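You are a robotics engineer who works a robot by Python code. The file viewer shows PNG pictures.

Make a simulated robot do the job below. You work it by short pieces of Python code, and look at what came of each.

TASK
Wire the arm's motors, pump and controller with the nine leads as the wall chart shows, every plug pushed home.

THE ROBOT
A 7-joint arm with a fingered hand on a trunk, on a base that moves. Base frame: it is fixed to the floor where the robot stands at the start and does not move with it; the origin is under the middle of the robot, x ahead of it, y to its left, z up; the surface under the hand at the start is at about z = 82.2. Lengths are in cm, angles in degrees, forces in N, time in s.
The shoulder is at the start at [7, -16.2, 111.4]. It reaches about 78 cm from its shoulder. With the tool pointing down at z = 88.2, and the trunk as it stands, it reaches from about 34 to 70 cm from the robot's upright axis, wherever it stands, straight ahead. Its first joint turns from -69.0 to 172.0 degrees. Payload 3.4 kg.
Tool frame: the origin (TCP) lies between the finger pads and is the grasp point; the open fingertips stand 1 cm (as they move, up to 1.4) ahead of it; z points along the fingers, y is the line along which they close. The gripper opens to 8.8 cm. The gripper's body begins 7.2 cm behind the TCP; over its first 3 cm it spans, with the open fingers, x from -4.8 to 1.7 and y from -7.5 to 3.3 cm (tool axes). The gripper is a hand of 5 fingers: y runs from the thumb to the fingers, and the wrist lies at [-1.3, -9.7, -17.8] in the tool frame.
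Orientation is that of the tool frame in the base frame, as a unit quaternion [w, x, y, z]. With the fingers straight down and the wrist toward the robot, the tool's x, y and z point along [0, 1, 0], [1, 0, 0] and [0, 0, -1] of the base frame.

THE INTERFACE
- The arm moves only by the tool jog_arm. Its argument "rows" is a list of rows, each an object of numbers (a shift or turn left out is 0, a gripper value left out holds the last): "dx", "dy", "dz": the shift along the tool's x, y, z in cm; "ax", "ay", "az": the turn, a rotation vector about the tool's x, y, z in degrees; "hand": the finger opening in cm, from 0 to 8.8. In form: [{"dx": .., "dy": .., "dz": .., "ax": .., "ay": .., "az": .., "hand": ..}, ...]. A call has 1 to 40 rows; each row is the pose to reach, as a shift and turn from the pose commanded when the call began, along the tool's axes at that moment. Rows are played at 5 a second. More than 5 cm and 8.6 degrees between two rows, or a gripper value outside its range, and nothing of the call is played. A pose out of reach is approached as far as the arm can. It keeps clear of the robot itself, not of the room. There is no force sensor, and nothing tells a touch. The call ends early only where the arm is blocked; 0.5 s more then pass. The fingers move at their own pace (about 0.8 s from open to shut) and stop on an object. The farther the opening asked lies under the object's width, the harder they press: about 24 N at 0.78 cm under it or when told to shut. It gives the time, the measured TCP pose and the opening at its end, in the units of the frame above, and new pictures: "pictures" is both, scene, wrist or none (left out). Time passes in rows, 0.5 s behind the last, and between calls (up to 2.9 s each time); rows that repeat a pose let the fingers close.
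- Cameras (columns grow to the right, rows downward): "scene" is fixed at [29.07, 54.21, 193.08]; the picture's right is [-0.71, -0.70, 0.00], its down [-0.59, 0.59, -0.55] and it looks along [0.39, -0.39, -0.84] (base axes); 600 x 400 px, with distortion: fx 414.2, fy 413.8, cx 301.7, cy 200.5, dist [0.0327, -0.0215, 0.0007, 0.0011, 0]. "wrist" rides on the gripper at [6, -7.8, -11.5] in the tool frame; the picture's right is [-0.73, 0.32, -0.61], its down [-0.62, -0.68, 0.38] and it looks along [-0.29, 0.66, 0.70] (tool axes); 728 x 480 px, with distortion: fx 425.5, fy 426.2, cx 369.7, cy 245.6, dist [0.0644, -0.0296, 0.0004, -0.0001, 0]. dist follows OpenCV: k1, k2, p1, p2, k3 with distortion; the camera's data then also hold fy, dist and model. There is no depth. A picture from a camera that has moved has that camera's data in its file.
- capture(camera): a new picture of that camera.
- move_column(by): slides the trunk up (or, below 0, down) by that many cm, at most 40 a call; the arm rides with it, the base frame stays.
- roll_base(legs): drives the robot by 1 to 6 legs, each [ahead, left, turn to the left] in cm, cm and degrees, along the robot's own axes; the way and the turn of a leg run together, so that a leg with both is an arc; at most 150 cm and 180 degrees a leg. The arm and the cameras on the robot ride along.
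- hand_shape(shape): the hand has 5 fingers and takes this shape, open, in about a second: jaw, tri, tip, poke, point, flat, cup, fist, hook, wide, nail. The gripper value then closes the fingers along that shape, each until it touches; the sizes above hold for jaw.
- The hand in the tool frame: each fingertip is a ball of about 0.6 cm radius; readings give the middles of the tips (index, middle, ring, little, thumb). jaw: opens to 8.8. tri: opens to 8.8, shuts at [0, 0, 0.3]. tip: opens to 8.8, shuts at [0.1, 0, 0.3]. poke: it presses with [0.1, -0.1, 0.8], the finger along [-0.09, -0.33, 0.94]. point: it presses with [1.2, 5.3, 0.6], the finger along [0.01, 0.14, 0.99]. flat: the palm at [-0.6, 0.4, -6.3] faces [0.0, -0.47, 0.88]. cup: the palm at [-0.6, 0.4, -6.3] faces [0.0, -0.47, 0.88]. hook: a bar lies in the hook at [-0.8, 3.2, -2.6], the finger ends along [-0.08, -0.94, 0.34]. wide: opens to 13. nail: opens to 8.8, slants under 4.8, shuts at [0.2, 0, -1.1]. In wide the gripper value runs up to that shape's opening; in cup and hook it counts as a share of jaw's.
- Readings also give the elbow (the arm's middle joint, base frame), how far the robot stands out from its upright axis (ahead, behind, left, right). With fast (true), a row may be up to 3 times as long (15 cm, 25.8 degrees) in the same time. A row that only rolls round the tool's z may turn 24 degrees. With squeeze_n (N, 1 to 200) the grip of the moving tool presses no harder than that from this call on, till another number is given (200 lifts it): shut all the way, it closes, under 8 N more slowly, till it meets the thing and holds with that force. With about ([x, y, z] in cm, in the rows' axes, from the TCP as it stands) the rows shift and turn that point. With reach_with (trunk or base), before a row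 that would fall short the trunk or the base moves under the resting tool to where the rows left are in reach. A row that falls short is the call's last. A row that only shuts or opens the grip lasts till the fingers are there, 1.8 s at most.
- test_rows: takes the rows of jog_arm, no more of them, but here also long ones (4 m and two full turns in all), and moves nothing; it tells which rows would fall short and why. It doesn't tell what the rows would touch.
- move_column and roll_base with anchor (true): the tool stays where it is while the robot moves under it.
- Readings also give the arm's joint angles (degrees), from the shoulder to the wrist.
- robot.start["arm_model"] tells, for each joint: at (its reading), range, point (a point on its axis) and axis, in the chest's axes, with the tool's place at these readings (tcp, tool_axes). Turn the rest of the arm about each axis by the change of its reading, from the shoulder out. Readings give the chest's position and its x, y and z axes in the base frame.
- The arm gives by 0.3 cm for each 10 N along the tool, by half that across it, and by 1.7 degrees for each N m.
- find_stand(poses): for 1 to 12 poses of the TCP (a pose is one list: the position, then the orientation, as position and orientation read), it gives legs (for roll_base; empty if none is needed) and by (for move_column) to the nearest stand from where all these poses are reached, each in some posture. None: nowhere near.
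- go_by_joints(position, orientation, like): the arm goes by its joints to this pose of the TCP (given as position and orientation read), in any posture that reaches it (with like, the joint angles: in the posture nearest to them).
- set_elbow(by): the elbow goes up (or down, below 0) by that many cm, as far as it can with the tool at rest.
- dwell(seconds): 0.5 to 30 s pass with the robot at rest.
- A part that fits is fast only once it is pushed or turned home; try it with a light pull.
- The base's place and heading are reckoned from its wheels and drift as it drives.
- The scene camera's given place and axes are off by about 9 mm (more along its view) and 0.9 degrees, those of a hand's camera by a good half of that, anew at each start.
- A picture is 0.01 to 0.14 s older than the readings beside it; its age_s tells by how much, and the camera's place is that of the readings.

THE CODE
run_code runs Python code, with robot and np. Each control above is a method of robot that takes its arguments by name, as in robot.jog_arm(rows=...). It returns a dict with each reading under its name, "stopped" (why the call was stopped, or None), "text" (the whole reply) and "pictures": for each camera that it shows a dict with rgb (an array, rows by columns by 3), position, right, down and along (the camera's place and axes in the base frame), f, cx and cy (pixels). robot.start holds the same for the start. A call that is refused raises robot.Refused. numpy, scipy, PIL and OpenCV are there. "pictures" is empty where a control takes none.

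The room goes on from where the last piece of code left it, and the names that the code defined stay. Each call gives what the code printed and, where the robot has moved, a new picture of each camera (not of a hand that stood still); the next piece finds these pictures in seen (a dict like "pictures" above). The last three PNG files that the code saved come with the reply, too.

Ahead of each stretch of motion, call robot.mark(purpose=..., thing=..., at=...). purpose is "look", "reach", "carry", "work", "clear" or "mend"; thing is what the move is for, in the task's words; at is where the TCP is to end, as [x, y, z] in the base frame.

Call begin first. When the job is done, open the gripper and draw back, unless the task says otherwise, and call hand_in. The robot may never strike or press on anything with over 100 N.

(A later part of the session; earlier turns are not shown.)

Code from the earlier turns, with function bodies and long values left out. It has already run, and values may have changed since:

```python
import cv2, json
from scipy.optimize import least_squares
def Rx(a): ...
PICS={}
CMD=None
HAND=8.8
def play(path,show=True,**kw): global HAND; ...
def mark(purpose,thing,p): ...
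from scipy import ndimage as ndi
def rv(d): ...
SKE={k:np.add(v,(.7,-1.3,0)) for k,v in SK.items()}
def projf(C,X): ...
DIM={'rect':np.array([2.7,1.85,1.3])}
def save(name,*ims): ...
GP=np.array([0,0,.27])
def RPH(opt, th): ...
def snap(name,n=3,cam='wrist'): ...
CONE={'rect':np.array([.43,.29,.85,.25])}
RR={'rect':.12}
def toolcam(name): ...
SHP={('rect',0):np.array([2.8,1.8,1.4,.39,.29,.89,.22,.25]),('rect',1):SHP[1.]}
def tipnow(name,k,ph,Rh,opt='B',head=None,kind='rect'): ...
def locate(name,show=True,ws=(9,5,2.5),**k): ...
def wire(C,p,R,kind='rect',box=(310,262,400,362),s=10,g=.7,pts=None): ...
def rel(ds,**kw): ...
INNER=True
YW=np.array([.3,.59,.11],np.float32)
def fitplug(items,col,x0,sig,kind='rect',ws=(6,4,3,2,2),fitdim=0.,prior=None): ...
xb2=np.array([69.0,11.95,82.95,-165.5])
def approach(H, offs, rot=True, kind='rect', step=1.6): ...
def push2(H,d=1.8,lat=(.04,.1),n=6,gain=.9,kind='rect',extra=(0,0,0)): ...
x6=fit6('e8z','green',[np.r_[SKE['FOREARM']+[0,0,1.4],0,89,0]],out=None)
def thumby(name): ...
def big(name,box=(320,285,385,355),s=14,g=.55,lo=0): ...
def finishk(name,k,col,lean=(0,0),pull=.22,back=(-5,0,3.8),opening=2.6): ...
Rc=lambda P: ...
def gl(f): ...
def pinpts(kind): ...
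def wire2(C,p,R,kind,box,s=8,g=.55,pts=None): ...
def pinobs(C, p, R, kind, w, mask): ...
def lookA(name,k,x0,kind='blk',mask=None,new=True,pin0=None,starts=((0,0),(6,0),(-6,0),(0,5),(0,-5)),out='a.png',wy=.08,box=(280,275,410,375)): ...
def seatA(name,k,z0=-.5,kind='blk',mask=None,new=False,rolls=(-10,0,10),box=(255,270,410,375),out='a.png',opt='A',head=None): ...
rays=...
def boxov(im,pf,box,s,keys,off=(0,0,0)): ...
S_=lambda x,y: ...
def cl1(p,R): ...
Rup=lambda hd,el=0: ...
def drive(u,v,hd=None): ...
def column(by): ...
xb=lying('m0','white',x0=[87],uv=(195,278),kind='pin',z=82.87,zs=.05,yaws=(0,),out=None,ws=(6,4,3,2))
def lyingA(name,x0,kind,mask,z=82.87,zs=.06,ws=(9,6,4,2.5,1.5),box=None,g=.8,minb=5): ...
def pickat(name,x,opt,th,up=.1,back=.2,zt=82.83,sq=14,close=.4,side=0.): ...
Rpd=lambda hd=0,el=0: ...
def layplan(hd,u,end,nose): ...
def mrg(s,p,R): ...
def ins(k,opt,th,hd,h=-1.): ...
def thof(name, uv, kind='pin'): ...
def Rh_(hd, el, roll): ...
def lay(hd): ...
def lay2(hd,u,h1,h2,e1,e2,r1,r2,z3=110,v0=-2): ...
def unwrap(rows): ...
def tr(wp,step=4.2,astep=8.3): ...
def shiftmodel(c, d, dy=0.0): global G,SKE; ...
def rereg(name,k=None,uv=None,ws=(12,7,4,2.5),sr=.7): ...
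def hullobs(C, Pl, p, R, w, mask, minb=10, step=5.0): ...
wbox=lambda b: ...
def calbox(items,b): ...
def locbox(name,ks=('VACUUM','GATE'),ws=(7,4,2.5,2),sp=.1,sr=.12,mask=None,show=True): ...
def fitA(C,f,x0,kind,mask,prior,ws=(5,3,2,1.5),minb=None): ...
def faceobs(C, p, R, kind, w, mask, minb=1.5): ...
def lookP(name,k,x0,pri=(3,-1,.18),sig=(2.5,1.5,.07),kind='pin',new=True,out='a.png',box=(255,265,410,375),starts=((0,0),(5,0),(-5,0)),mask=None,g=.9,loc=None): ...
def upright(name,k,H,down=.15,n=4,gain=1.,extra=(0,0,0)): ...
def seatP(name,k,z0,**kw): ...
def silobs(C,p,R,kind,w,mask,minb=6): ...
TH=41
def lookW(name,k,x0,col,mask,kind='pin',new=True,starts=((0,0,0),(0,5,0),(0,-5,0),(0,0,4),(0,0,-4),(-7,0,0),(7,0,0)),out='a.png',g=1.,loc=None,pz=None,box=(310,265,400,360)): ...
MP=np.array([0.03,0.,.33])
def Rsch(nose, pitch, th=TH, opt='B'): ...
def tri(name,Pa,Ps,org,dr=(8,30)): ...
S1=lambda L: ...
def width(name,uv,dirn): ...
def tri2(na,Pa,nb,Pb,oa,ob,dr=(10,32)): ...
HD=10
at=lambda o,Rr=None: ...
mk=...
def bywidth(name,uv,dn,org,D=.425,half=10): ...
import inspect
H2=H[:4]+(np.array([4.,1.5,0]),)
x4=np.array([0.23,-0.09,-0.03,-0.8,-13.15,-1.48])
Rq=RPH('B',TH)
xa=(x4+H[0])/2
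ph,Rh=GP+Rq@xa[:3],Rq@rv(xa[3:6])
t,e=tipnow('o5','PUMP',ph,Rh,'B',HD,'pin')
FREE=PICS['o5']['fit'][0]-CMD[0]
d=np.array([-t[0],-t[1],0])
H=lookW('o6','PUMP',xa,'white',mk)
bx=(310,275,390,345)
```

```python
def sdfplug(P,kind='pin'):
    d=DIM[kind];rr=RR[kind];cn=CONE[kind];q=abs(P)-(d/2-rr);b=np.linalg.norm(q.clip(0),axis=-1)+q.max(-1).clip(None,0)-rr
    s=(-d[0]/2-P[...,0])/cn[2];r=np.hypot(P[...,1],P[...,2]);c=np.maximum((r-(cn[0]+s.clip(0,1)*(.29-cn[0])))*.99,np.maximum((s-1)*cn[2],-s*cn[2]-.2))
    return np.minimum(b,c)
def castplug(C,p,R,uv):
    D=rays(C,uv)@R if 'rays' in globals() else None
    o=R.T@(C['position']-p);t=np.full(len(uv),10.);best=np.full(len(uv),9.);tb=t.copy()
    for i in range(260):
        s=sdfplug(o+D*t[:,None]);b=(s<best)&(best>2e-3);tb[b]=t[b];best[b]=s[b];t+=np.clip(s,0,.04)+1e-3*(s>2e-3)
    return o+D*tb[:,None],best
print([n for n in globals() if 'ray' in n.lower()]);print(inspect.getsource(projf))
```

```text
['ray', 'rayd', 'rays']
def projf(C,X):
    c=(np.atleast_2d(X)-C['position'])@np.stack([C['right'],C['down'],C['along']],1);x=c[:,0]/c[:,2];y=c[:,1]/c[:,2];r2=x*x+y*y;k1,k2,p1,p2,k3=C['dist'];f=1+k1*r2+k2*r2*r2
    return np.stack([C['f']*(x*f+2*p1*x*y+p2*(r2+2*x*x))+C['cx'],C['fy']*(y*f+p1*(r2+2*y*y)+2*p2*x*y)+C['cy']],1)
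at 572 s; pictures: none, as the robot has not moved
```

```python
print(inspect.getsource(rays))
def plugreg(na,nb,xa,mask,show=None):
    Rq=RPH('B',TH);f=lambda x:(GP+Rq@x[:3],Rq@rv(x[3:6]));Ca,Cb=toolcam(na),toolcam(nb)
    uv=np.stack(np.meshgrid(np.arange(310,392,.7),np.arange(275,345,.7)),-1).reshape(-1,2)
    p,R=f(xa);D=rays(Ca,uv);D=D/np.linalg.norm(D,axis=1)[:,None];D=D@R;o=R.T@(Ca['position']-p);t=np.full(len(uv),10.);best=np.full(len(uv),9.);tb=t.copy()
    for i in range(300):
        s=sdfplug(o+D*t[:,None]);b=(s<best)&(best>2e-3);tb[b]=t[b];best[b]=s[b];t+=np.clip(s,0,.04)+1e-3*(s>2e-3)
    P=o+D*tb[:,None];md=ndi.binary_dilation(mask,iterations=4);q=uv.round().astype(int);ok=(best<.05)&~md[q[:,1],q[:,0]];P=P[ok];uv=uv[ok]
    def hp(n):
        Y=np.log(PICS[n]['rgb'].astype(np.float32)@YW+30);g=ndi.gaussian_filter(Y,.8)-ndi.gaussian_filter(Y,2.2);return g/np.sqrt(ndi.gaussian_filter(g*g,3)+.012**2)
    A,B=hp(na),hp(nb);a=ndi.map_coordinates(A,uv.T[::-1],order=3)
    def res(y):
        p,R=f(y);u=projf(Cb,P@R.T+p);return np.r_[ndi.map_coordinates(B,u.T[::-1],order=3)-a]
    return res,uv,P
def regrun(na,nb,xa,xb0):
    res,uv,P=plugreg(na,nb,xa,mk);so=least_squares(res,xb0,x_scale=[.05]*3+[1]*3,loss='cauchy',f_scale=.4,diff_step=None);
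    print(na,nb,so.x,'cost',so.cost/len(uv),'sd',np.sqrt(np.diag(np.linalg.inv(so.jac.T@so.jac))));return so.x
x5=np.array([0.24,-0.11,-0.02,-1.93,-13.94,0.92]);x6=H[0].copy()
xb=regrun('o5','o6',x5,x6);xb2=regrun('o5','o6',x5,x6+[0,0,0,0,3,-2.4])
for n,x in(('o5',x5),('o6',xb),('o6',xb2)): tipnow(n,'PUMP',GP+Rq@x[:3],Rq@rv(x[3:6]),'B',HD,'pin')
xc=regrun('o4','o5',x4,x5)
tipnow('o5','PUMP',GP+Rq@xc[:3],Rq@rv(xc[3:6]),'B',HD,'pin')
```

```text
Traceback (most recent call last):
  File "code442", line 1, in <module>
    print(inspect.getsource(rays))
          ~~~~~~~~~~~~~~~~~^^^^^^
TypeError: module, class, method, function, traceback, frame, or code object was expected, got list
at 572 s; pictures: none, as the robot has not moved
```

```python
def pixrays(C,uv):
    K=np.array([[C['f'],0,C['cx']],[0,C['fy'],C['cy']],[0,0,1.]]);n=cv2.undistortPoints(np.asarray(uv,float).reshape(-1,1,2),K,np.array(C['dist'],float)).reshape(-1,2)
    D=n[:,:1]*C['right']+n[:,1:]*C['down']+C['along'];return D/np.linalg.norm(D,axis=1)[:,None]
def plugreg(na,nb,xa,mask,show=None):
    Rq=RPH('B',TH);f=lambda x:(GP+Rq@x[:3],Rq@rv(x[3:6]));Ca,Cb=toolcam(na),toolcam(nb)
    uv=np.stack(np.meshgrid(np.arange(310,392,.7),np.arange(275,345,.7)),-1).reshape(-1,2)
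    p,R=f(xa);D=pixrays(Ca,uv)@R;o=R.T@(Ca['position']-p);t=np.full(len(uv),10.);best=np.full(len(uv),9.);tb=t.copy()
    for i in range(300):
        s=sdfplug(o+D*t[:,None]);b=(s<best)&(best>2e-3);tb[b]=t[b];best[b]=s[b];t+=np.clip(s,0,.04)+1e-3*(s>2e-3)
    P=o+D*tb[:,None];md=ndi.binary_dilation(mask,iterations=4);q=uv.round().astype(int);ok=(best<.05)&~md[q[:,1],q[:,0]];P=P[ok];uv=uv[ok]
    def hp(n):
        Y=np.log(PICS[n]['rgb'].astype(np.float32)@YW+30);g=ndi.gaussian_filter(Y,.8)-ndi.gaussian_filter(Y,2.2);return (g/np.sqrt(ndi.gaussian_filter(g*g,3)+.012**2)).astype(float)
    A,B=hp(na),hp(nb);a=ndi.map_coordinates(A,uv.T[::-1],order=3);Bs=ndi.spline_filter(B)
    def res(y):
        p,R=f(y);u=projf(Cb,P@R.T+p);return np.r_[ndi.map_coordinates(Bs,u.T[::-1],order=3,prefilter=False)-a]
    return res,uv,P
def regrun(na,nb,xa,xb0):
    res,uv,P=plugreg(na,nb,xa,mk);so=least_squares(res,xb0,x_scale=[.05]*3+[1]*3,loss='cauchy',f_scale=.4,diff_step=None);
    print(na,nb,so.x,'cost',so.cost/len(uv),'sd',np.sqrt(np.diag(np.linalg.inv(so.jac.T@so.jac))));return so.x
x5=np.array([0.24,-0.11,-0.02,-1.93,-13.94,0.92]);x6=H[0].copy()
xb=regrun('o5','o6',x5,x6);xb2=regrun('o5','o6',x5,x6+[0,0,0,0,3,-2.4])
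for n,x in(('o5',x5),('o6',xb),('o6',xb2)): tipnow(n,'PUMP',GP+Rq@x[:3],Rq@rv(x[3:6]),'B',HD,'pin')
xc=regrun('o4','o5',x4,x5)
tipnow('o5','PUMP',GP+Rq@xc[:3],Rq@rv(xc[3:6]),'B',HD,'pin')
```

```text
o5 o6 [  0.02  -0.21  -0.01  -1.45 -15.28   1.69] cost 0.040029411229199514 sd [0.03 0.02 0.01 0.48 0.35 0.34]
o5 o6 [  0.02  -0.21  -0.01  -1.45 -15.28   1.69] cost 0.04002941130513787 sd [0.03 0.02 0.01 0.48 0.35 0.34]
  tip-socket [-0.08 -0.06  0.43] tilt [-1.48  8.54  2.27]
  tip-socket [ 0.   -0.04  0.13] tilt [-2.52  9.35  1.76]
  tip-socket [ 0.   -0.04  0.13] tilt [-2.52  9.36  1.76]
o4 o5 [  0.29  -0.05  -0.05  -2.14 -13.44   1.42] cost 0.03626289585468919 sd [0.03 0.03 0.02 0.44 0.33 0.34]
  tip-socket [-0.   -0.13  0.38] tilt [-1.89  7.95  2.45]
at 572 s; pictures: none, as the robot has not moved
```

```python
def piny(x):
    Rq=RPH('B',TH);return (Rq@rv(x[3:6])).T@(np.array(MP)-GP-Rq@x[:3])
def regrun2(na,nb,xa,xb0):
    res,uv,P=plugreg(na,nb,xa,mk);y0=piny(xa)[1];so=least_squares(lambda y:np.r_[res(y),np.full(100,(piny(y)[1]-y0)/.1)],xb0,x_scale=[.05]*3+[1]*3,loss='cauchy',f_scale=.4);
    print(na,nb,so.x,'cost',so.cost/len(uv),piny(so.x));return so.x
def fitpin(name,x0,y0=0.,inner=True,mask=None):
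    global INNER
    old=INNER;INNER=inner;Rq=RPH('B',TH);f=lambda x:(GP+Rq@x[:3],Rq@rv(x[3:6]));C=toolcam(name)
    x,_,qq,pts,sd=fitplug([(C,f,mk if mask is None else mask)],'white',x0,[1,1,1,30,30,30],'pin',ws=(3,2,2),prior=lambda x:[(piny(x)[1]-y0)/.01,x[3]/20,x[5]/12,x[4]/40]);INNER=old
    print(name,x,qq,piny(x));tipnow(name,'PUMP',*f(x),'B',HD,'pin');return x
for inner in (True,False):
    x5c=fitpin('o5',x5,0,inner);x6c=fitpin('o6',x6,0,inner)
    xb=regrun2('o5','o6',x5c,x6c);tipnow('o6','PUMP',GP+Rq@xb[:3],Rq@rv(xb[3:6]),'B',HD,'pin')
save('a.png',np.vstack([np.hstack([cv2.resize(PICS[n]['rgb'][240:400,270:430],None,fx=2,fy=2) for n in ns]) for ns in (['k7','k8','k9','k10'],['k11','k12','k13','k14'])]))
```

```text
o5 [  0.36   0.01  -0.11  -1.58 -12.77   2.65] (102, 0.302) [-0.32  0.    0.12]
  tip-socket [ 0.11 -0.23  0.31] tilt [-2.96  7.09  1.83]
o6 [  0.21   0.01  -0.18  -2.41 -12.38   5.14] (105, 0.2) [-0.16  0.    0.16]
  tip-socket [ 0.4  -0.35 -0.05] tilt [-5.44  5.88  2.52]
o5 o6 [  0.23  -0.01  -0.15  -1.42 -13.7    4.04] cost 0.0419444711463313 [-0.18  0.02  0.14]
  tip-socket [ 0.3  -0.3  -0.07] tilt [-4.55  7.39  1.61]
o5 [  0.34   0.02  -0.12  -0.73 -11.63   3.65] (79, 0.176) [-0.31  0.    0.11]
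  tip-socket [ 0.18 -0.27  0.33] tilt [-3.7   5.81  0.93]
o6 [  0.18   0.01  -0.19  -2.65 -11.3    6.09] (82, 0.207) [-0.13  0.    0.16]
  tip-socket [ 0.47 -0.39 -0.02] tilt [-6.2   4.65  2.7 ]
o5 o6 [  0.21  -0.01  -0.16  -0.66 -12.57   4.99] cost 0.04134455878787212 [-0.16  0.02  0.14]
  tip-socket [ 0.36 -0.33 -0.05] tilt [-5.24  6.12  0.79]
at 572 s; pictures: a.png
```

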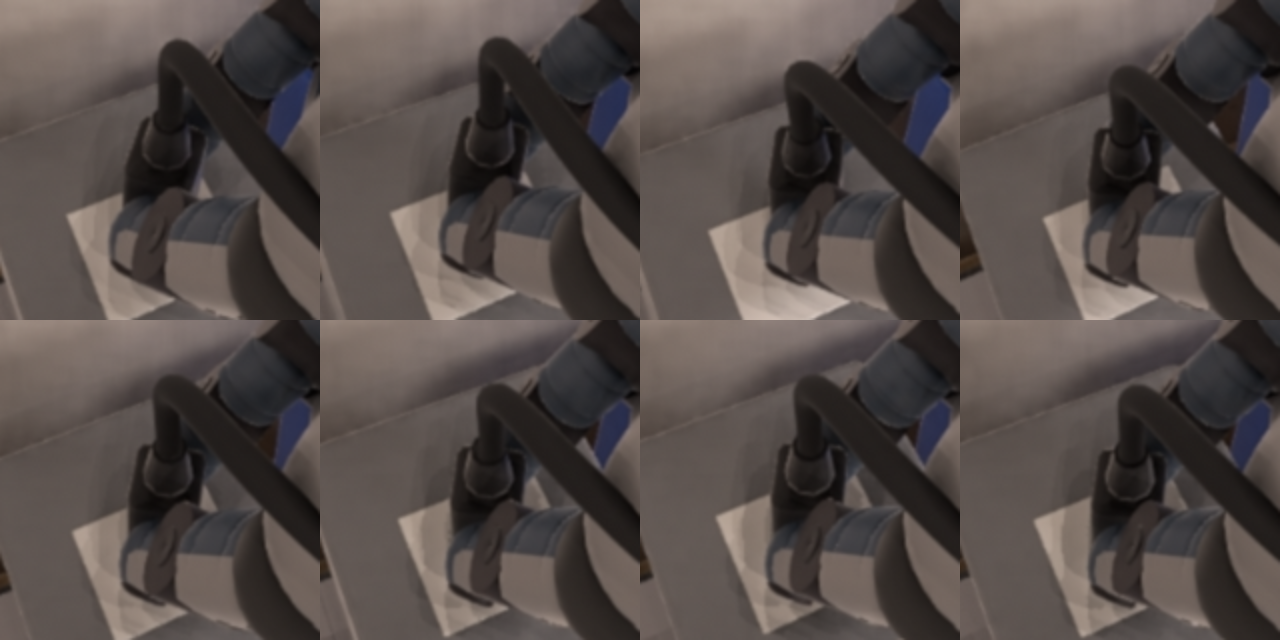

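```python
x6m=np.array([0.18,-0.03,-0.14,-1.8,-13.5,4.0]);H6=(x6m,GP+Rq@x6m[:3],Rq@rv(x6m[3:6]));t,e=tipnow('o6','PUMP',H6[1],H6[2],'B',HD,'pin')
mark('mend','white lead plug into PUMP',CMD[0]+[-.3,.3,.6])
p,R=CMD;tp=H6[1]+H6[2][:,0]*2.795;R2=rv([3,0,0])@R
r=play([(p+[0,0,.35],R,HAND),(p+[0,0,.6],R,HAND),(p+R@tp+np.array([-.2,.27,.62])-R2@tp,R2,HAND)])
snap('o7',n=8);locate('o7');print('tcp-cmd',PICS['o7']['fit'][0]-CMD[0])
x7=fitpin('o7',x6m,0.03);xb=regrun2('o6','o7',x6m,x7);tipnow('o7','PUMP',GP+Rq@xb[:3],Rq@rv(xb[3:6]),'B',HD,'pin')
save('a.png',wire(toolcam('o7'),GP+Rq@x7[:3],Rq@rv(x7[3:6]),'pin',g=1.,box=(305,265,400,360)))
```

```text
tip-socket [ 0.28 -0.28 -0.03] tilt [-4.49  7.19  1.98]
t 573.4 p [97.6  43.86 94.62] w 0.68 q [32.1, 2.8, -1.9, 50.6, -56.1, -59.3, 150.1] stop None
  err [ 0.07 -0.01 -0.28] [-0.17  0.19 -0.08]
  o7 105 med 0.19 [-0.04 -0.14  0.01 -0.02 -0.06  0.05] +- [0.01 0.01 0.02]
tcp-cmd [-0.03 -0.21 -0.28]
o7 [  0.34  -0.02  -0.11  -2.89 -14.64   2.86] (103, 0.208) [-0.3   0.03  0.13]
  tip-socket [-0.14 -0.09  0.13] tilt [-1.    8.87  3.28]
o6 o7 [  0.36  -0.02  -0.1   -2.41 -15.56   2.02] cost 0.02891201449101673 [-0.32  0.03  0.12]
  tip-socket [-0.21 -0.06  0.12] tilt [-0.32  9.94  2.88]
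at 573 s; pictures: scene, wrist, a.png
```

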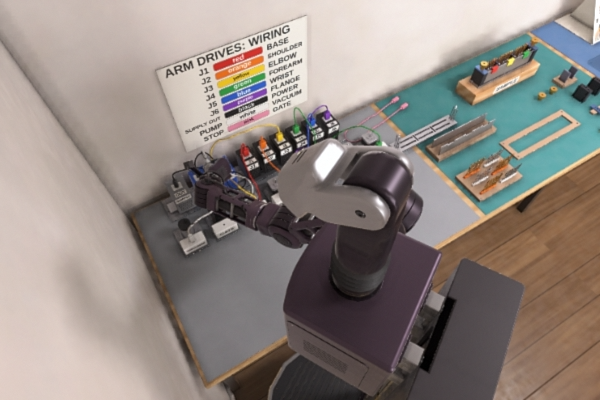

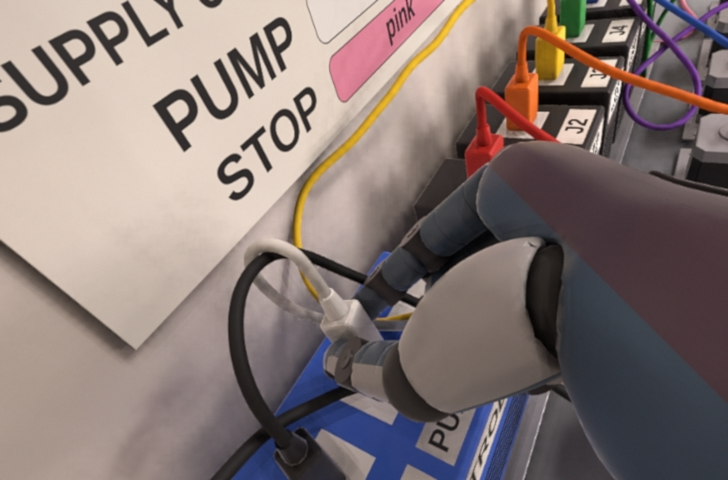

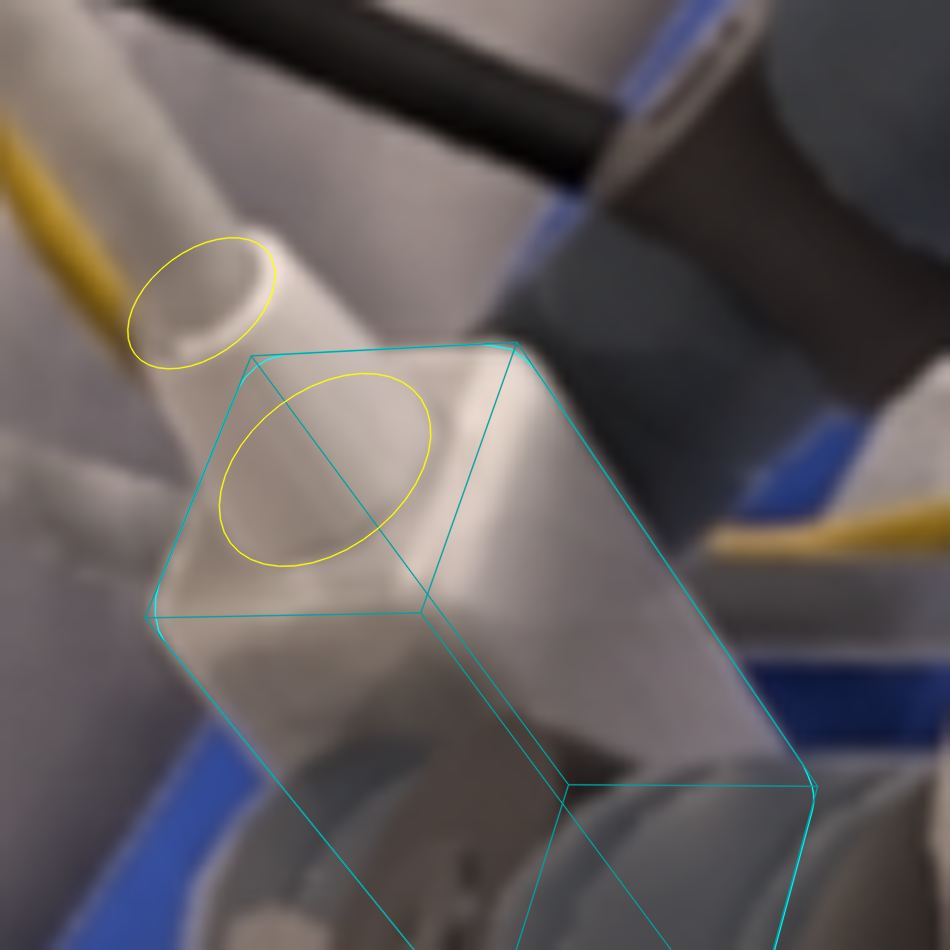

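```python
FREE=PICS['o7']['fit'][0]-CMD[0];x7m=(x7+xb)/2
mark('work','white lead plug into PUMP',CMD[0]-[0,0,1.6])
d=np.array([.09,.12,0])
r=rel([d,d+[0,0,-.15],d+[-.02,0,-.32],d+[-.04,0,-.5]])
snap('o8',n=8);locate('o8');print('load',PICS['o8']['fit'][0]-CMD[0]-FREE)
x8=fitpin('o8',x7m,0.03);xb=regrun2('o7','o8',x7m,x8);tipnow('o8','PUMP',GP+Rq@xb[:3],Rq@rv(xb[3:6]),'B',HD,'pin')
save('a.png',wire(toolcam('o8'),GP+Rq@x8[:3],Rq@rv(x8[3:6]),'pin',g=1.,box=(305,265,400,360)))
```

```text
t 574.7 p [97.73 43.91 94.31] w 0.57 q [32.8, 2.8, -2.2, 48.6, -56.8, -58.7, 151.7] stop None
  err [ 0.15 -0.07 -0.09] [0.05 0.13 0.02]
  o8 99 med 0.16 [-0.08 -0.16  0.   -0.1  -0.02  0.04] +- [0.01 0.01 0.02]
load [0.   0.01 0.18]
o8 [ 0.06 -0.04 -0.25 -2.93 -5.88 10.94] (110, 0.294) [-0.02  0.03  0.19]
  tip-socket [ 0.52 -0.24  0.09] tilt [-7.4  -1.26  2.7 ]
o7 o8 [  0.26  -0.04  -0.18  -3.26 -15.66   2.07] cost 0.025653712494682332 [-0.2   0.04  0.18]
  tip-socket [-0.08  0.09 -0.09] tilt [-0.43  9.88  3.78]
at 575 s; pictures: scene, wrist, a.png
```

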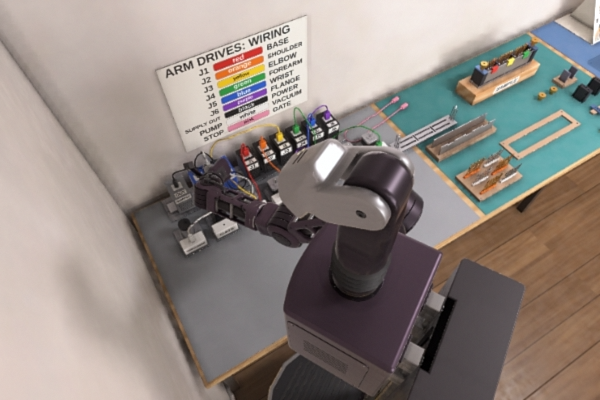

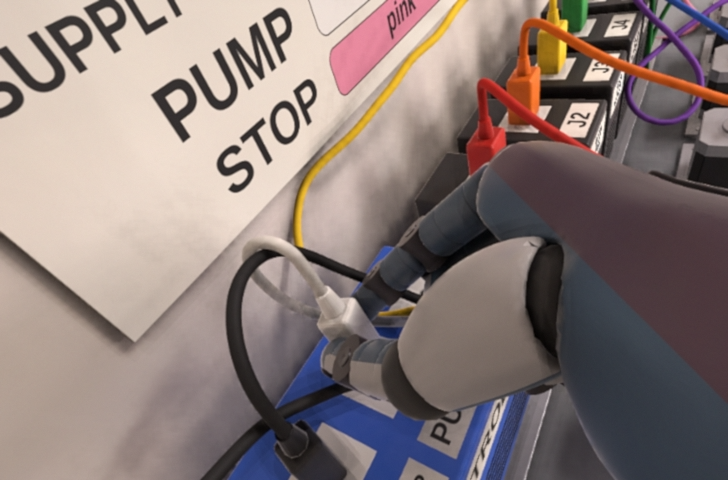

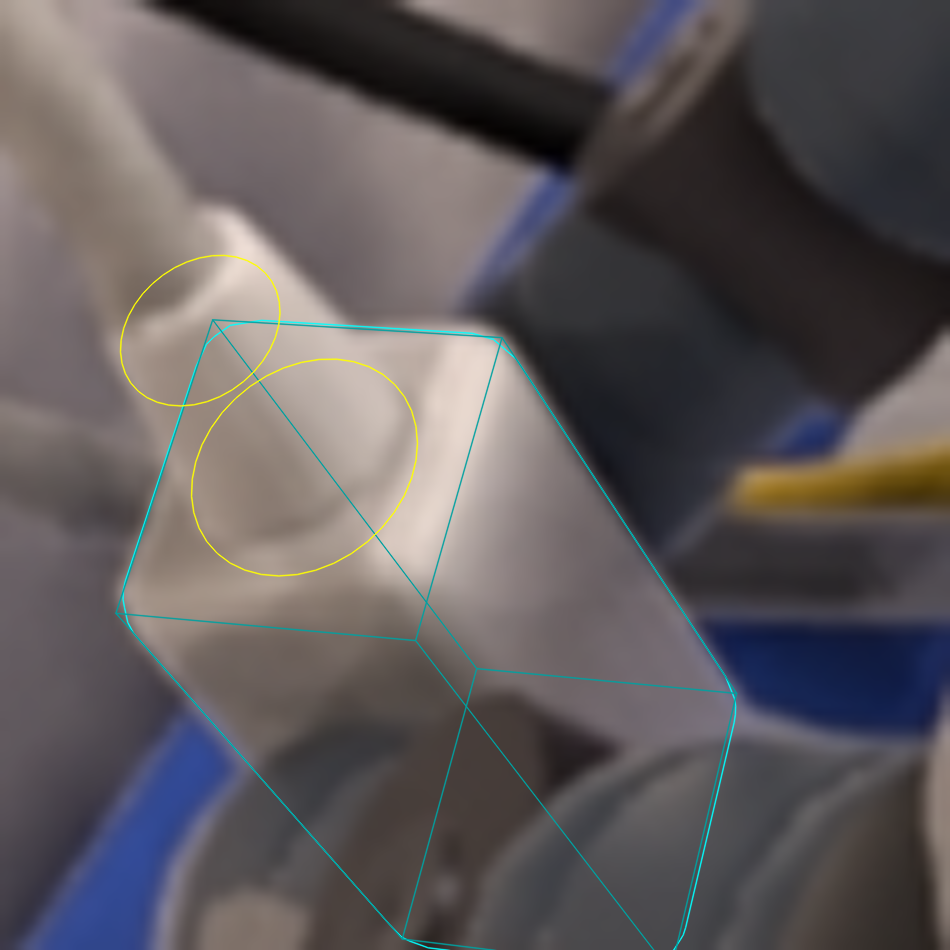

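```python
import time
SP0=np.array([1.2,.2,.39,.29,.89,.215])   # width, edge radius, boot r0, r1, length, cable r
def sdf3(P,s,bend=(0,0)):
    q=abs(P)-(np.array([1.395,s[0]/2,s[0]/2],np.float32)-np.float32(s[1]));b=np.sqrt((np.maximum(q,0)**2).sum(-1))+np.minimum(q.max(-1),0)-s[1]
    h=-1.395-P[...,0];r=np.hypot(P[...,1],P[...,2]);c=np.maximum((r-(s[2]+h/s[4]*(s[3]-s[2])))*.99,np.maximum(h-s[4],-h-.2))
    k=np.maximum(r-s[5],np.maximum(h-s[4]-.7,-h))
    return np.minimum(np.minimum(b,c),k)
def rend(o,D,s):
    o=o.astype(np.float32);D=D.astype(np.float32);s=s.astype(np.float32);n=len(D);t=np.full(n,np.linalg.norm(o)-3.3,np.float32);tm=t[0]+5.2;act=np.arange(n);hit=np.zeros(n,bool)
    for i in range(70):
        d=sdf3(o+D[act]*t[act,None],s);t[act]+=d;h=d<1.5e-3;hit[act[h]]=True;act=act[~h&(t[act]<tm)]
        if not len(act): break
    hit[act]=True;P=(o+D[hit]*t[hit,None]).astype(np.float64);s=s.astype(float);e=np.eye(3)*.004;N=np.stack([sdf3(P+a,s)-sdf3(P-a,s) for a in e],1);N/=np.linalg.norm(N,axis=1)[:,None]+1e-9
    ao=np.stack([1-(sdf3(P+N*a,s)/a).clip(0,1) for a in(.12,.35)],1);return hit,P,N,ao
def shadefit(name,f,x0,mask,s0=SP0,fs=np.zeros(6),prior=None,box=None,out=None,ss=3,sig=.85,C=None,iters=2,step=(.012,.012,.012,.7,.7,.7),chan=None):
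    C=C or toolcam(name);p,R=f(x0)
    if box is None:
        uv=projf(C,np.array([[a,b,c] for a in(-2.4,1.4) for b in(-.6,.6) for c in(-.6,.6)])@R.T+p);box=(int(uv[:,0].min())-4,int(uv[:,1].min())-4,int(uv[:,0].max())+5,min(479,int(uv[:,1].max())+5))
    W,Hh=box[2]-box[0],box[3]-box[1];uv=np.stack(np.meshgrid(box[0]-.5+(np.arange(W*ss)+.5)/ss,box[1]-.5+(np.arange(Hh*ss)+.5)/ss),-1).reshape(-1,2);D=pixrays(C,uv)
    im=C['rgb'][box[1]:box[3],box[0]:box[2]].astype(float);md=ndi.binary_dilation(mask,iterations=2)[box[1]:box[3],box[0]:box[2]]
    n=len(x0);z=np.r_[x0,s0].astype(float);z0=z.copy();free=np.r_[np.ones(n,bool),np.array(fs)>0];st=np.r_[step,np.full(6,.012)]
    def dn(A): return cv2.resize(cv2.GaussianBlur(A.reshape(Hh*ss,W*ss,-1).astype(np.float32),(0,0),sig*ss*.93),(W,Hh),interpolation=cv2.INTER_AREA).reshape(Hh,W,-1)
    def basis(z):
        p,R=f(z[:n]);hit,P,N,ao=rend(R.T@(C['position']-p),D@R,z[n:]);h=-1.395-P[:,0];cab=(h>z[n+4]+.004)*1.;boot=(h>.004)*1.-cab;body=1-cab-boot;x,y,w=N.T
        sh=[1+0*x,x,y,w,x*y,x*w,y*w,x*x,y*y-w*w];B=[a*(1-cab) for a in sh]+[(1-cab)*a for a in(x**3,y**3,w**3,x*x*y,x*x*w,y*y*w,w*w*y,x*y*w)]+[cab*a for a in(1+0*x,y,w,y*w)]+[ao[:,0],ao[:,1],boot,boot*y,boot*w,boot*h]
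        fy,fz,fx=y*y*body,w*w*body,x*x*body;B+=[fy*P[:,0],fy*P[:,2],fy*P[:,2]**2,fz*P[:,0],fz*P[:,1],fz*P[:,0]**2,fx*P[:,1],fx*P[:,2],(h>z[n+4]+.22)*1.]
        A=np.zeros((len(D),len(B)));A[hit]=np.stack(B,1);al=hit*1.;return dn(A),dn(al)[...,0]
    hp=lambda A:A-.85*cv2.GaussianBlur(A*wt[...,None].astype(np.float32),(0,0),2.5).reshape(A.shape)/(cv2.GaussianBlur(wt.astype(np.float32),(0,0),2.5)[...,None]+1e-6)
    for it in range(iters):
        A,al=basis(z);ins_=al>.5;dist=ndi.distance_transform_edt(~ins_);idx=ndi.distance_transform_edt(dist<2.3,return_distances=False,return_indices=True);bg=cv2.GaussianBlur(im[idx[0],idx[1]],(0,0),.7)
        wt=((dist<2.)&~md&(cv2.GaussianBlur(A[...,-1],(0,0),1.)<.12))*1.;ok=wt>0;rw=np.ones(ok.sum())
        def res(z,co=None):
            A,al=basis(z);Y=hp((im-bg*(1-al[...,None])).astype(np.float32))[ok];X=hp(A[...,:-1].copy())[ok]*rw[:,None];Y=Y*rw[:,None]
            co=np.linalg.solve(X.T@X+1e-3*np.eye(X.shape[1]),X.T@Y);r=Y-X@co;res.im=A[...,:-1]@co+bg*(1-al[...,None]);res.r=np.sqrt((r**2).mean(1))/rw
            return np.r_[r.ravel()/14,(z-z0)[n:][free[n:]]/np.array(fs)[free[n:]],prior(z[:n]) if prior else []]
        for k in range(3):
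            res(z);rw=1/np.sqrt(1+(res.r/5)**2);r=res(z);J=[]
            for i in np.where(free)[0]:
                e=np.zeros(len(z));e[i]=st[i];J.append((res(z+e)-res(z-e))/2)
            J=np.array(J).T;dz=-np.linalg.lstsq(J,r,rcond=None)[0];z[free]+=np.clip(dz*1.2,-4,4)*st[free]
    res(z);sd=np.sqrt(np.diag(np.linalg.inv(J.T@J)))*st[free]
    if out is not None: out.append(cv2.resize(np.hstack([im,res.im*wt[...,None]+im*(1-wt[...,None])*.5,128+4*(im-res.im)*wt[...,None]]).clip(0,255).astype(np.uint8),(1260,int(420*Hh/W)),interpolation=cv2.INTER_CUBIC))
    return z[:n],z[n:],float(np.log1p((res.r/5)**2).mean()),sd
fB=lambda x:(GP+RPH('B',TH)@x[:3],RPH('B',TH)@rv(x[3:6]))
t0=time.time();OUT_=[]
for nm,xx in(('o7',x7m),('o8',xb)):
    z,s,c,sd=shadefit(nm,fB,xx,mk,fs=[0,.03,.03,.03,0,.02],prior=lambda x:[(piny(x)[1]-.03)/.01],box=(308,275,392,345),out=OUT_);print(nm,z,s,round(c,3),sd,time.time()-t0);tipnow(nm,'PUMP',*fB(z),'B',HD,'pin')
save('a.png',np.vstack(OUT_))
```

```text
o7 [  0.39  -0.04  -0.09  -3.66 -16.01   0.11] [1.2  0.19 0.4  0.28 0.89 0.2 ] 0.411 [0.01 0.   0.   0.35 0.22 0.19 0.   0.01 0.   0.01] 28.124792098999023
  tip-socket [-0.25  0.04  0.09] tilt [ 1.42 10.67  4.23]
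o8 [  0.3   -0.05  -0.17  -4.13 -16.56  -0.04] [1.2  0.2  0.39 0.29 0.89 0.21] 0.38 [0.01 0.   0.   0.32 0.21 0.22 0.   0.   0.   0.01] 57.9061496257782
  tip-socket [-0.15  0.18 -0.12] tilt [ 1.45 11.11  4.78]
at 575 s; pictures: a.png
```

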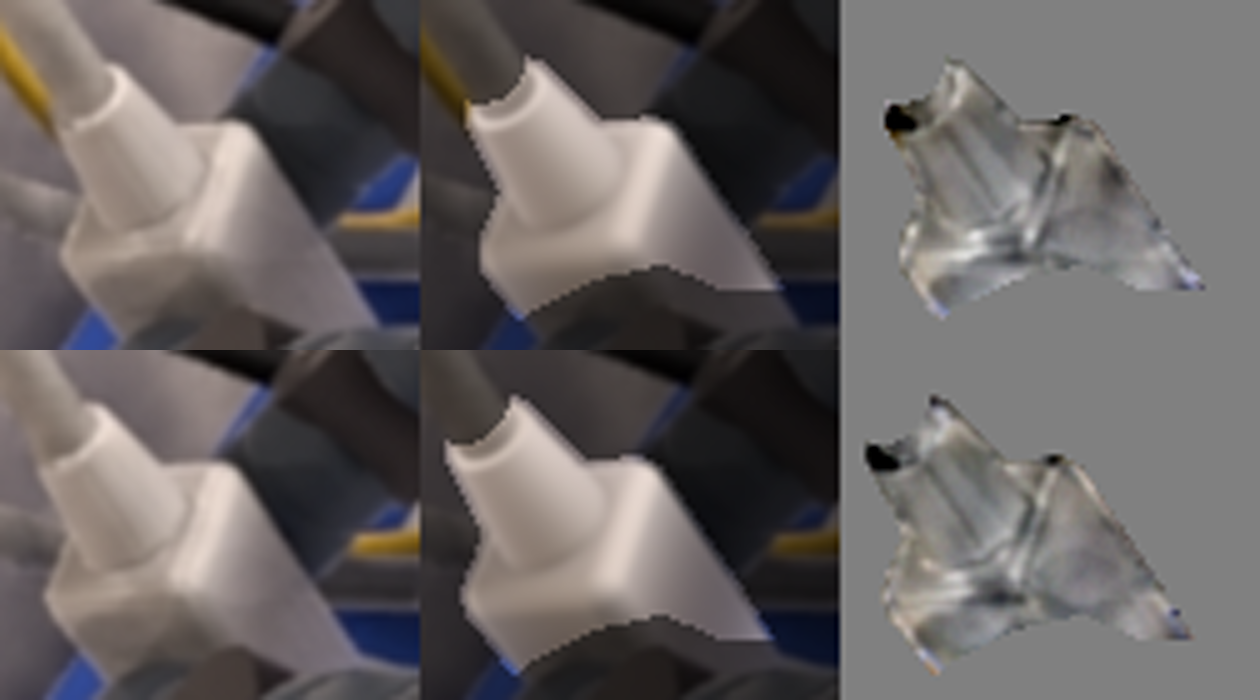

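```python
SP0=np.array([1.2,.2,.39,.285,.89,.21]);OUT_=[];x8s=z.copy()
for nm,xx,y0,sg in(('o6',x6m+[0,0,0,0,-1,-2],.03,.01),('o6',x6m+[0,0,0,0,-1,-2],.06,.3),('o8',x8s,.06,.3)):
    z,s,c,sd=shadefit(nm,fB,xx,mk,s0=SP0,prior=lambda x:[(piny(x)[1]-y0)/sg],box=(308,275,392,345),out=OUT_);print(nm,z,round(c,3),sd,piny(z));tipnow(nm,'PUMP',*fB(z),'B',HD,'pin')
save('a.png',np.vstack(OUT_))
```

```text
o6 [  0.23  -0.04  -0.14  -2.8  -14.12   2.18] 0.419 [0.01 0.   0.   0.29 0.2  0.18] [-0.18  0.04  0.13]
  tip-socket [ 0.24 -0.2  -0.07] tilt [-2.85  8.1   3.07]
o6 [  0.21  -0.05  -0.13  -2.52 -14.15   2.16] 0.419 [0.01 0.01 0.   0.27 0.2  0.17] [-0.17  0.05  0.11]
  tip-socket [ 0.23 -0.18 -0.06] tilt [-2.82  8.14  2.79]
o8 [  0.27  -0.08  -0.15  -3.91 -16.74  -0.28] 0.383 [0.01 0.   0.   0.32 0.18 0.19] [-0.22  0.07  0.16]
  tip-socket [-0.19  0.22 -0.09] tilt [ 1.66 11.34  4.58]
at 575 s; pictures: a.png
```

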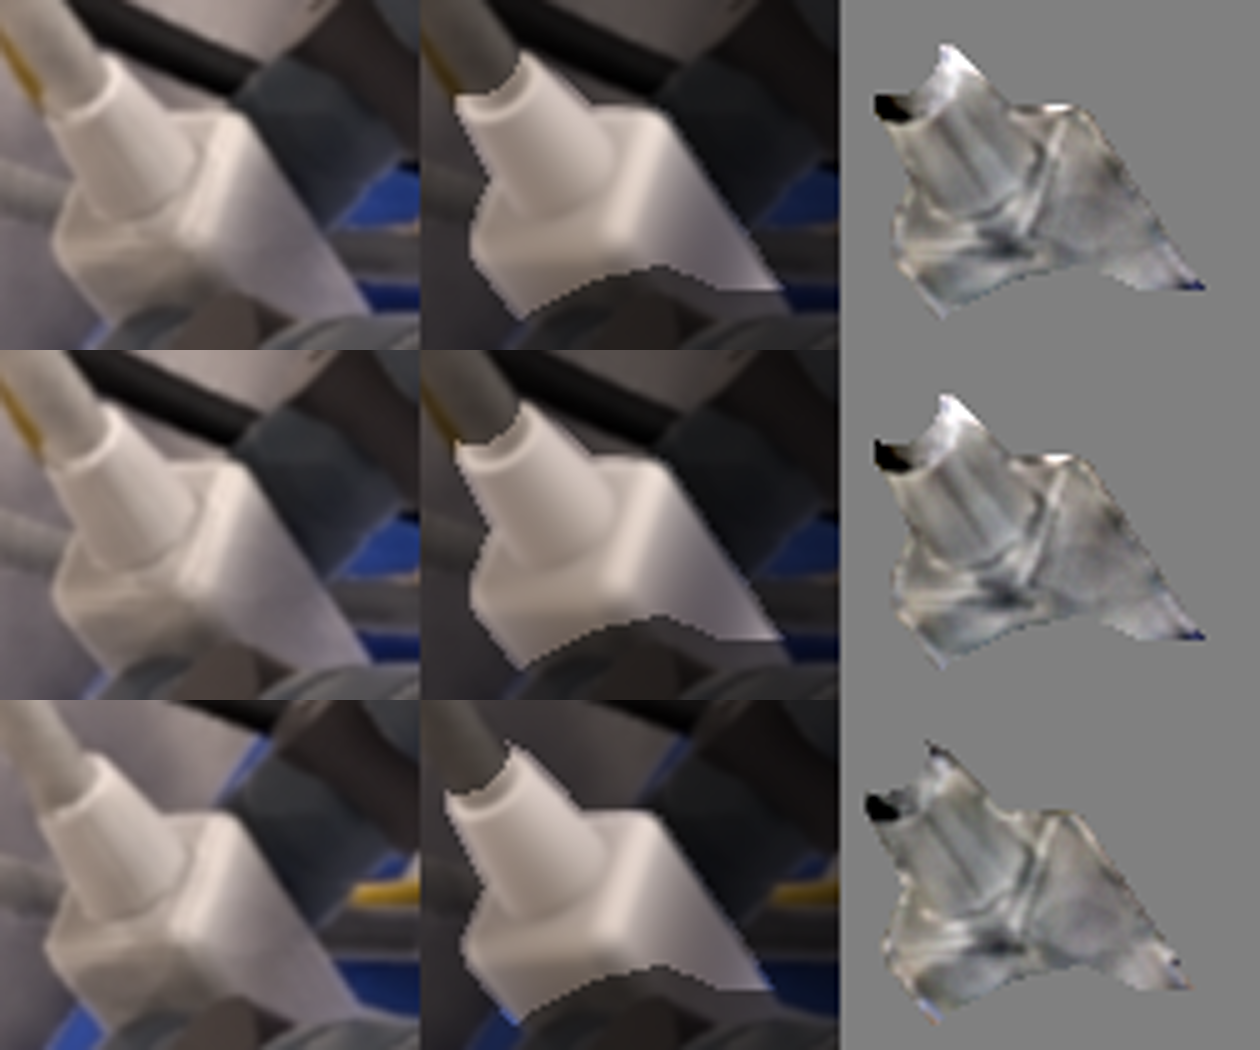

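```python
mark('mend','white lead plug into PUMP',CMD[0]+[.2,-.2,.45])
r=rel([[0,0,.3],[0.05,-.05,.48],[.2,-.2,.48]])
def lookS(name,k,x0,mask,y0=.06,box=(308,275,392,345),new=True,loc=None,sg=.02):
    if new: snap(name,n=8);(loc or locate)(name)
    O=[];z,s,c,sd=shadefit(name,fB,x0,mask,s0=SP0,prior=lambda x:[(piny(x)[1]-y0)/sg],box=box,out=O);print(name,z,round(c,3),'pinch',piny(z),'load',PICS[name]['fit'][0]-CMD[0]-FREE);save('a.png',O[0])
    return (z,)+fB(z)+tipnow(name,k,*fB(z),'B',HD,'pin')
H=lookS('o9','PUMP',np.array([.36,-.06,-.09,-3.6,-16,0]),mk)
```

```text
t 575.7 p [97.82 43.94 94.49] w 0.61 q [32.9, 2.8, -2.0, 48.9, -56.5, -58.8, 150.9] stop None
  err [ 0.04  0.16 -0.39] [-0.07  0.21 -0.03]
  o9 103 med 0.17 [-0.07 -0.21  0.03 -0.04 -0.05  0.  ] +- [0.01 0.01 0.02]
o9 [  0.38  -0.07  -0.1   -4.19 -17.32   1.27] 0.488 pinch [-0.33  0.07  0.15] load [ 0.01  0.16 -0.04]
  tip-socket [-0.04  0.07  0.06] tilt [-0.01 11.71  4.75]
at 576 s; pictures: scene, wrist, a.png
```

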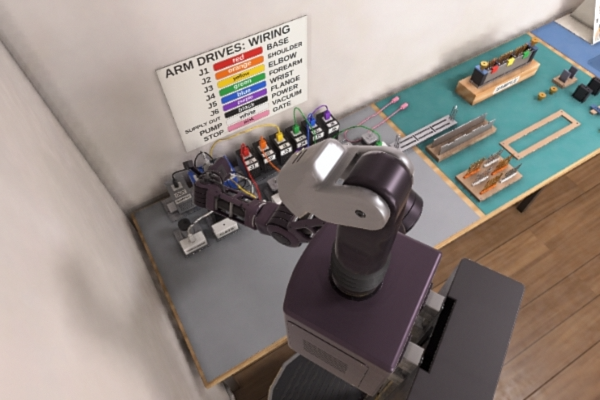

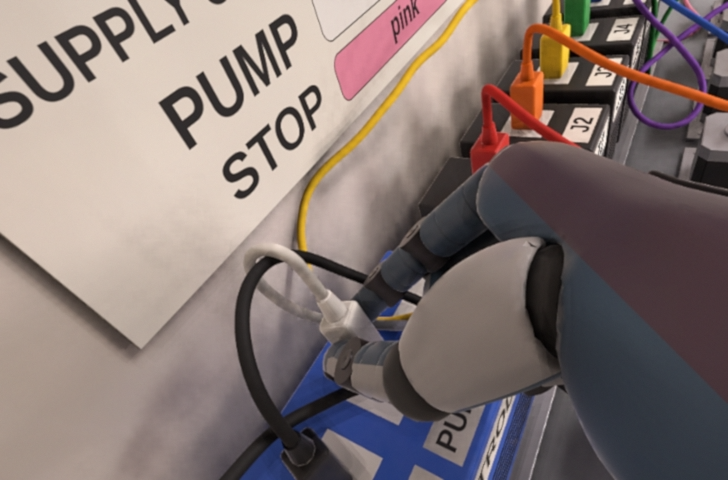

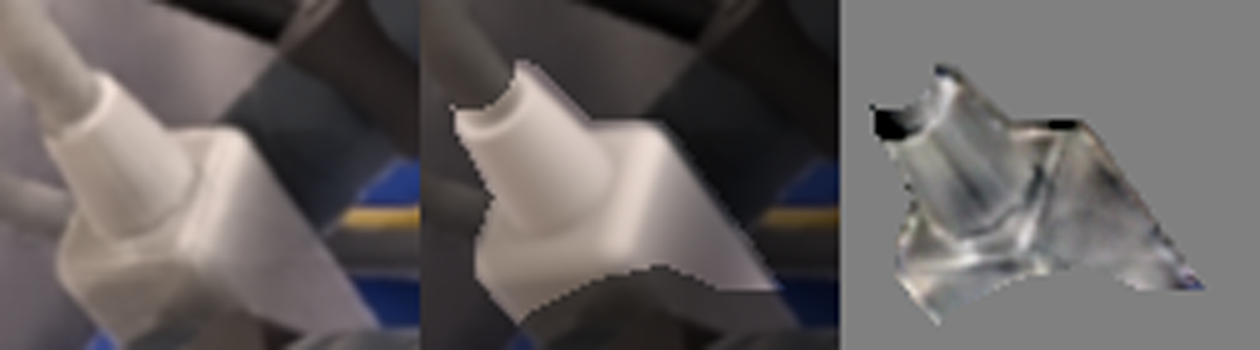

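```python
FREE=np.array([-.03,-.12,-.28])
mark('work','white lead plug into PUMP',CMD[0]-[0,0,1.6])
d=np.array([.02,-.04,0])
r=rel([d+[0,0,-.2],d+[-.02,0,-.4],d+[-.06,0,-.6]])
H=lookS('o10','PUMP',H[0]+[-.03,0,0,0,0,0],mk)
```

```text
t 576.8 p [97.77 43.8  94.15] w 0.64 q [33.3, 2.9, -2.2, 47.2, -57.1, -58.1, 152.4] stop None
  err [ 0.03  0.05 -0.13] [-0.22  0.18  0.02]
  o10 91 med 0.16 [-0.01 -0.14 -0.    0.08 -0.04  0.02] +- [0.01 0.01 0.02]
o10 [  0.31  -0.08  -0.11  -5.4  -17.57   0.84] 0.382 pinch [-0.26  0.07  0.14] load [0.03 0.03 0.1 ]
  tip-socket [-0.06  0.02 -0.33] tilt [ 0.3  11.95  6.01]
at 577 s; pictures: scene, wrist, a.png
```

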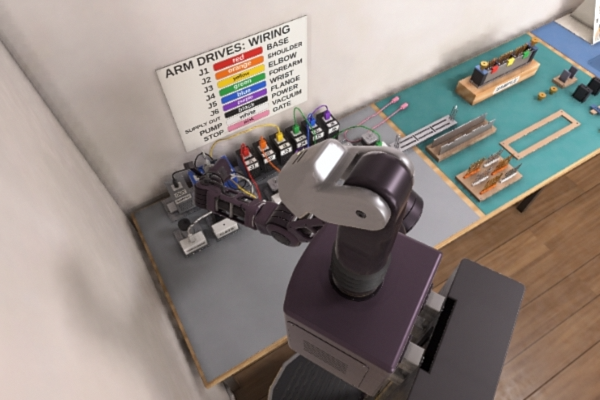

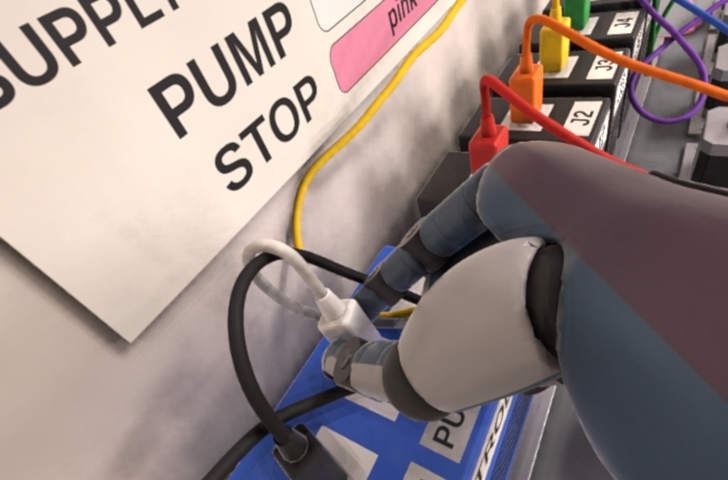

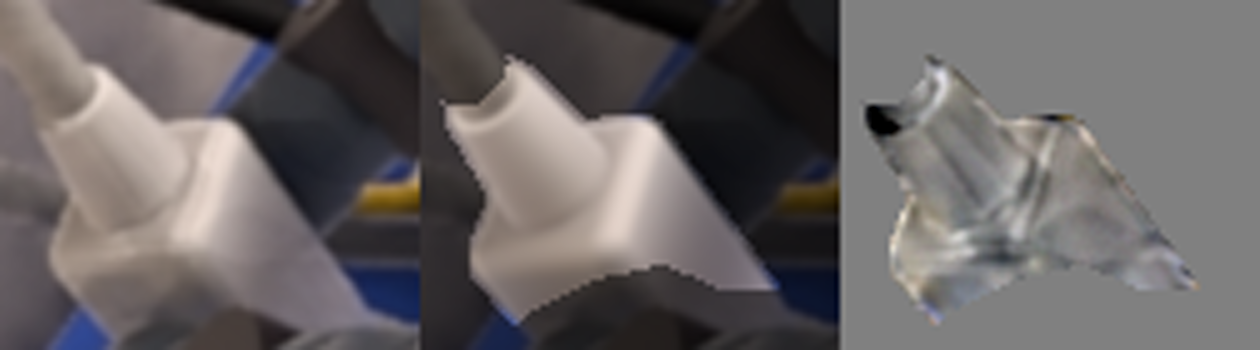

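```python
ds=upright('o10','PUMP',H,down=.18,n=4);print(ds[-1])
r=rel(ds)
H=lookS('o11','PUMP',H[0]+[-.05,0,0,0,10,0]+[0,0,0,0,0,0],mk)
```

```text
[-0.59  0.01 -0.15]
t 578.1 p [97.25 43.9  93.89] w 0.49 q [31.9, 2.7, -2.2, 49.1, -57.1, -58.6, 152.0] stop None
  err [ 0.1   0.14 -0.25] [-0.2   0.08  0.02]
  o11 97 med 0.17 [-0.03 -0.17  0.02  0.05 -0.05 -0.03] +- [0.01 0.01 0.02]
o11 [ 0.33 -0.08 -0.2  -6.22 -5.99  0.37] 0.891 pinch [-0.3   0.06  0.18] load [0.1  0.01 0.07]
  tip-socket [ 0.05  0.17 -0.57] tilt [2.82 0.53 6.49]
at 578 s; pictures: scene, wrist, a.png
```

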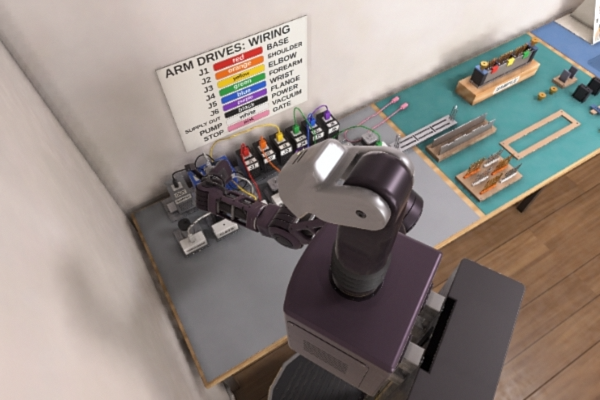

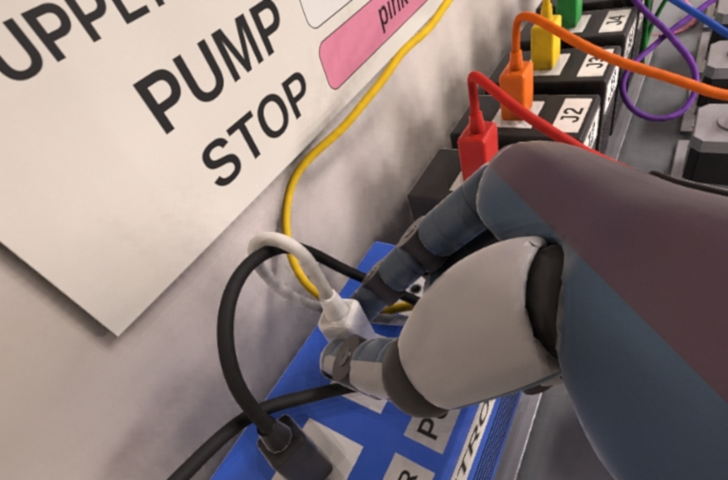

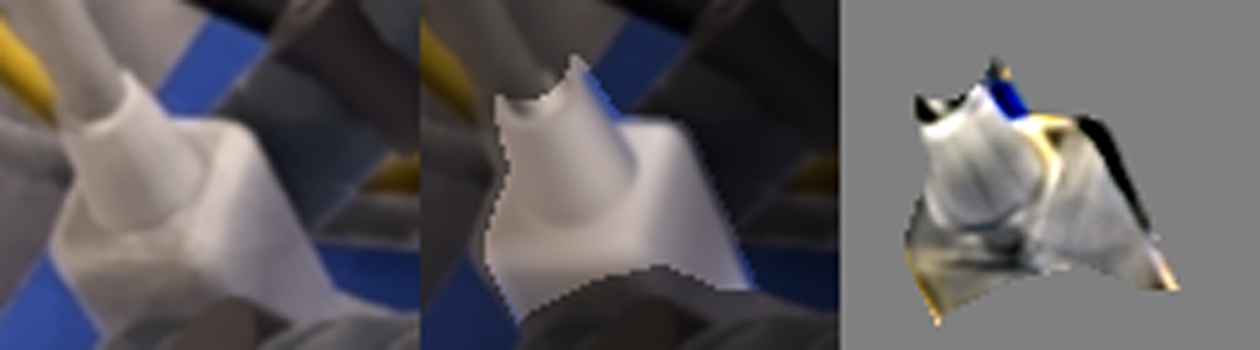

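```python
x10=np.array([0.31,-0.08,-0.11,-5.4,-17.57,0.84])
xr=regrun2('o10','o11',x10,x10+[0,0,0,0,4,0])
H=lookS('o11','PUMP',xr,mk,new=False)
```

```text
o10 o11 [ 0.24 -0.07 -0.23 -3.54 -8.    3.86] cost 0.03564558012429712 [-0.2   0.07  0.2 ]
o11 [ 0.27 -0.06 -0.24 -2.05 -8.17  3.77] 0.46 pinch [-0.22  0.07  0.21] load [0.1  0.01 0.07]
  tip-socket [ 0.01 -0.02 -0.51] tilt [-0.72  2.25  2.23]
at 578 s; pictures: a.png
```

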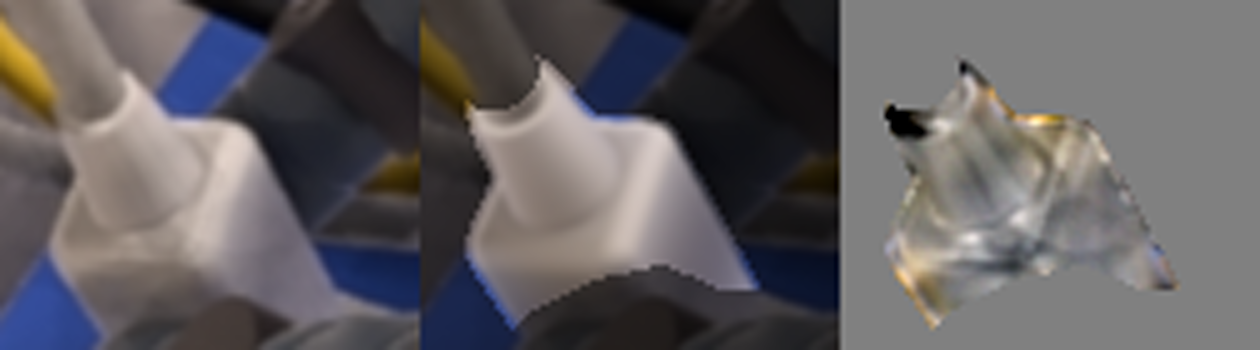

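```python
H0=H[:4]+(np.zeros(3),)
r=push2(H0,1.1,lat=(-.08,.06),n=5,kind='pin')
snap('o12',n=8);locate('o12');xr=regrun2('o11','o12',H[0],H[0]+[-.1,0,0,0,0,0]);H=lookS('o12','PUMP',xr,mk,new=False)
```

```text
t 579.4 p [97.25 43.78 93.29] w 0.25 q [32.7, 2.8, -2.6, 46.0, -58.3, -57.4, 154.9] stop None
  err [ 0.18 -0.05  0.25] [-0.09 -0.42 -0.  ]
  o12 89 med 0.12 [ 0.02 -0.12  0.03  0.03 -0.05  0.01] +- [0.01 0.01 0.02]
o11 o12 [ 0.16 -0.07 -0.22 -3.65 -7.69  1.36] cost 0.032337029222954984 [-0.12  0.07  0.17]
o12 [ 0.12 -0.09 -0.2  -3.13 -7.52  1.61] 0.562 pinch [-0.09  0.08  0.16] load [ 0.12 -0.11  0.58]
  tip-socket [-0.07  0.05 -0.96] tilt [1.5  1.45 3.37]
at 579 s; pictures: scene, wrist, a.png
```

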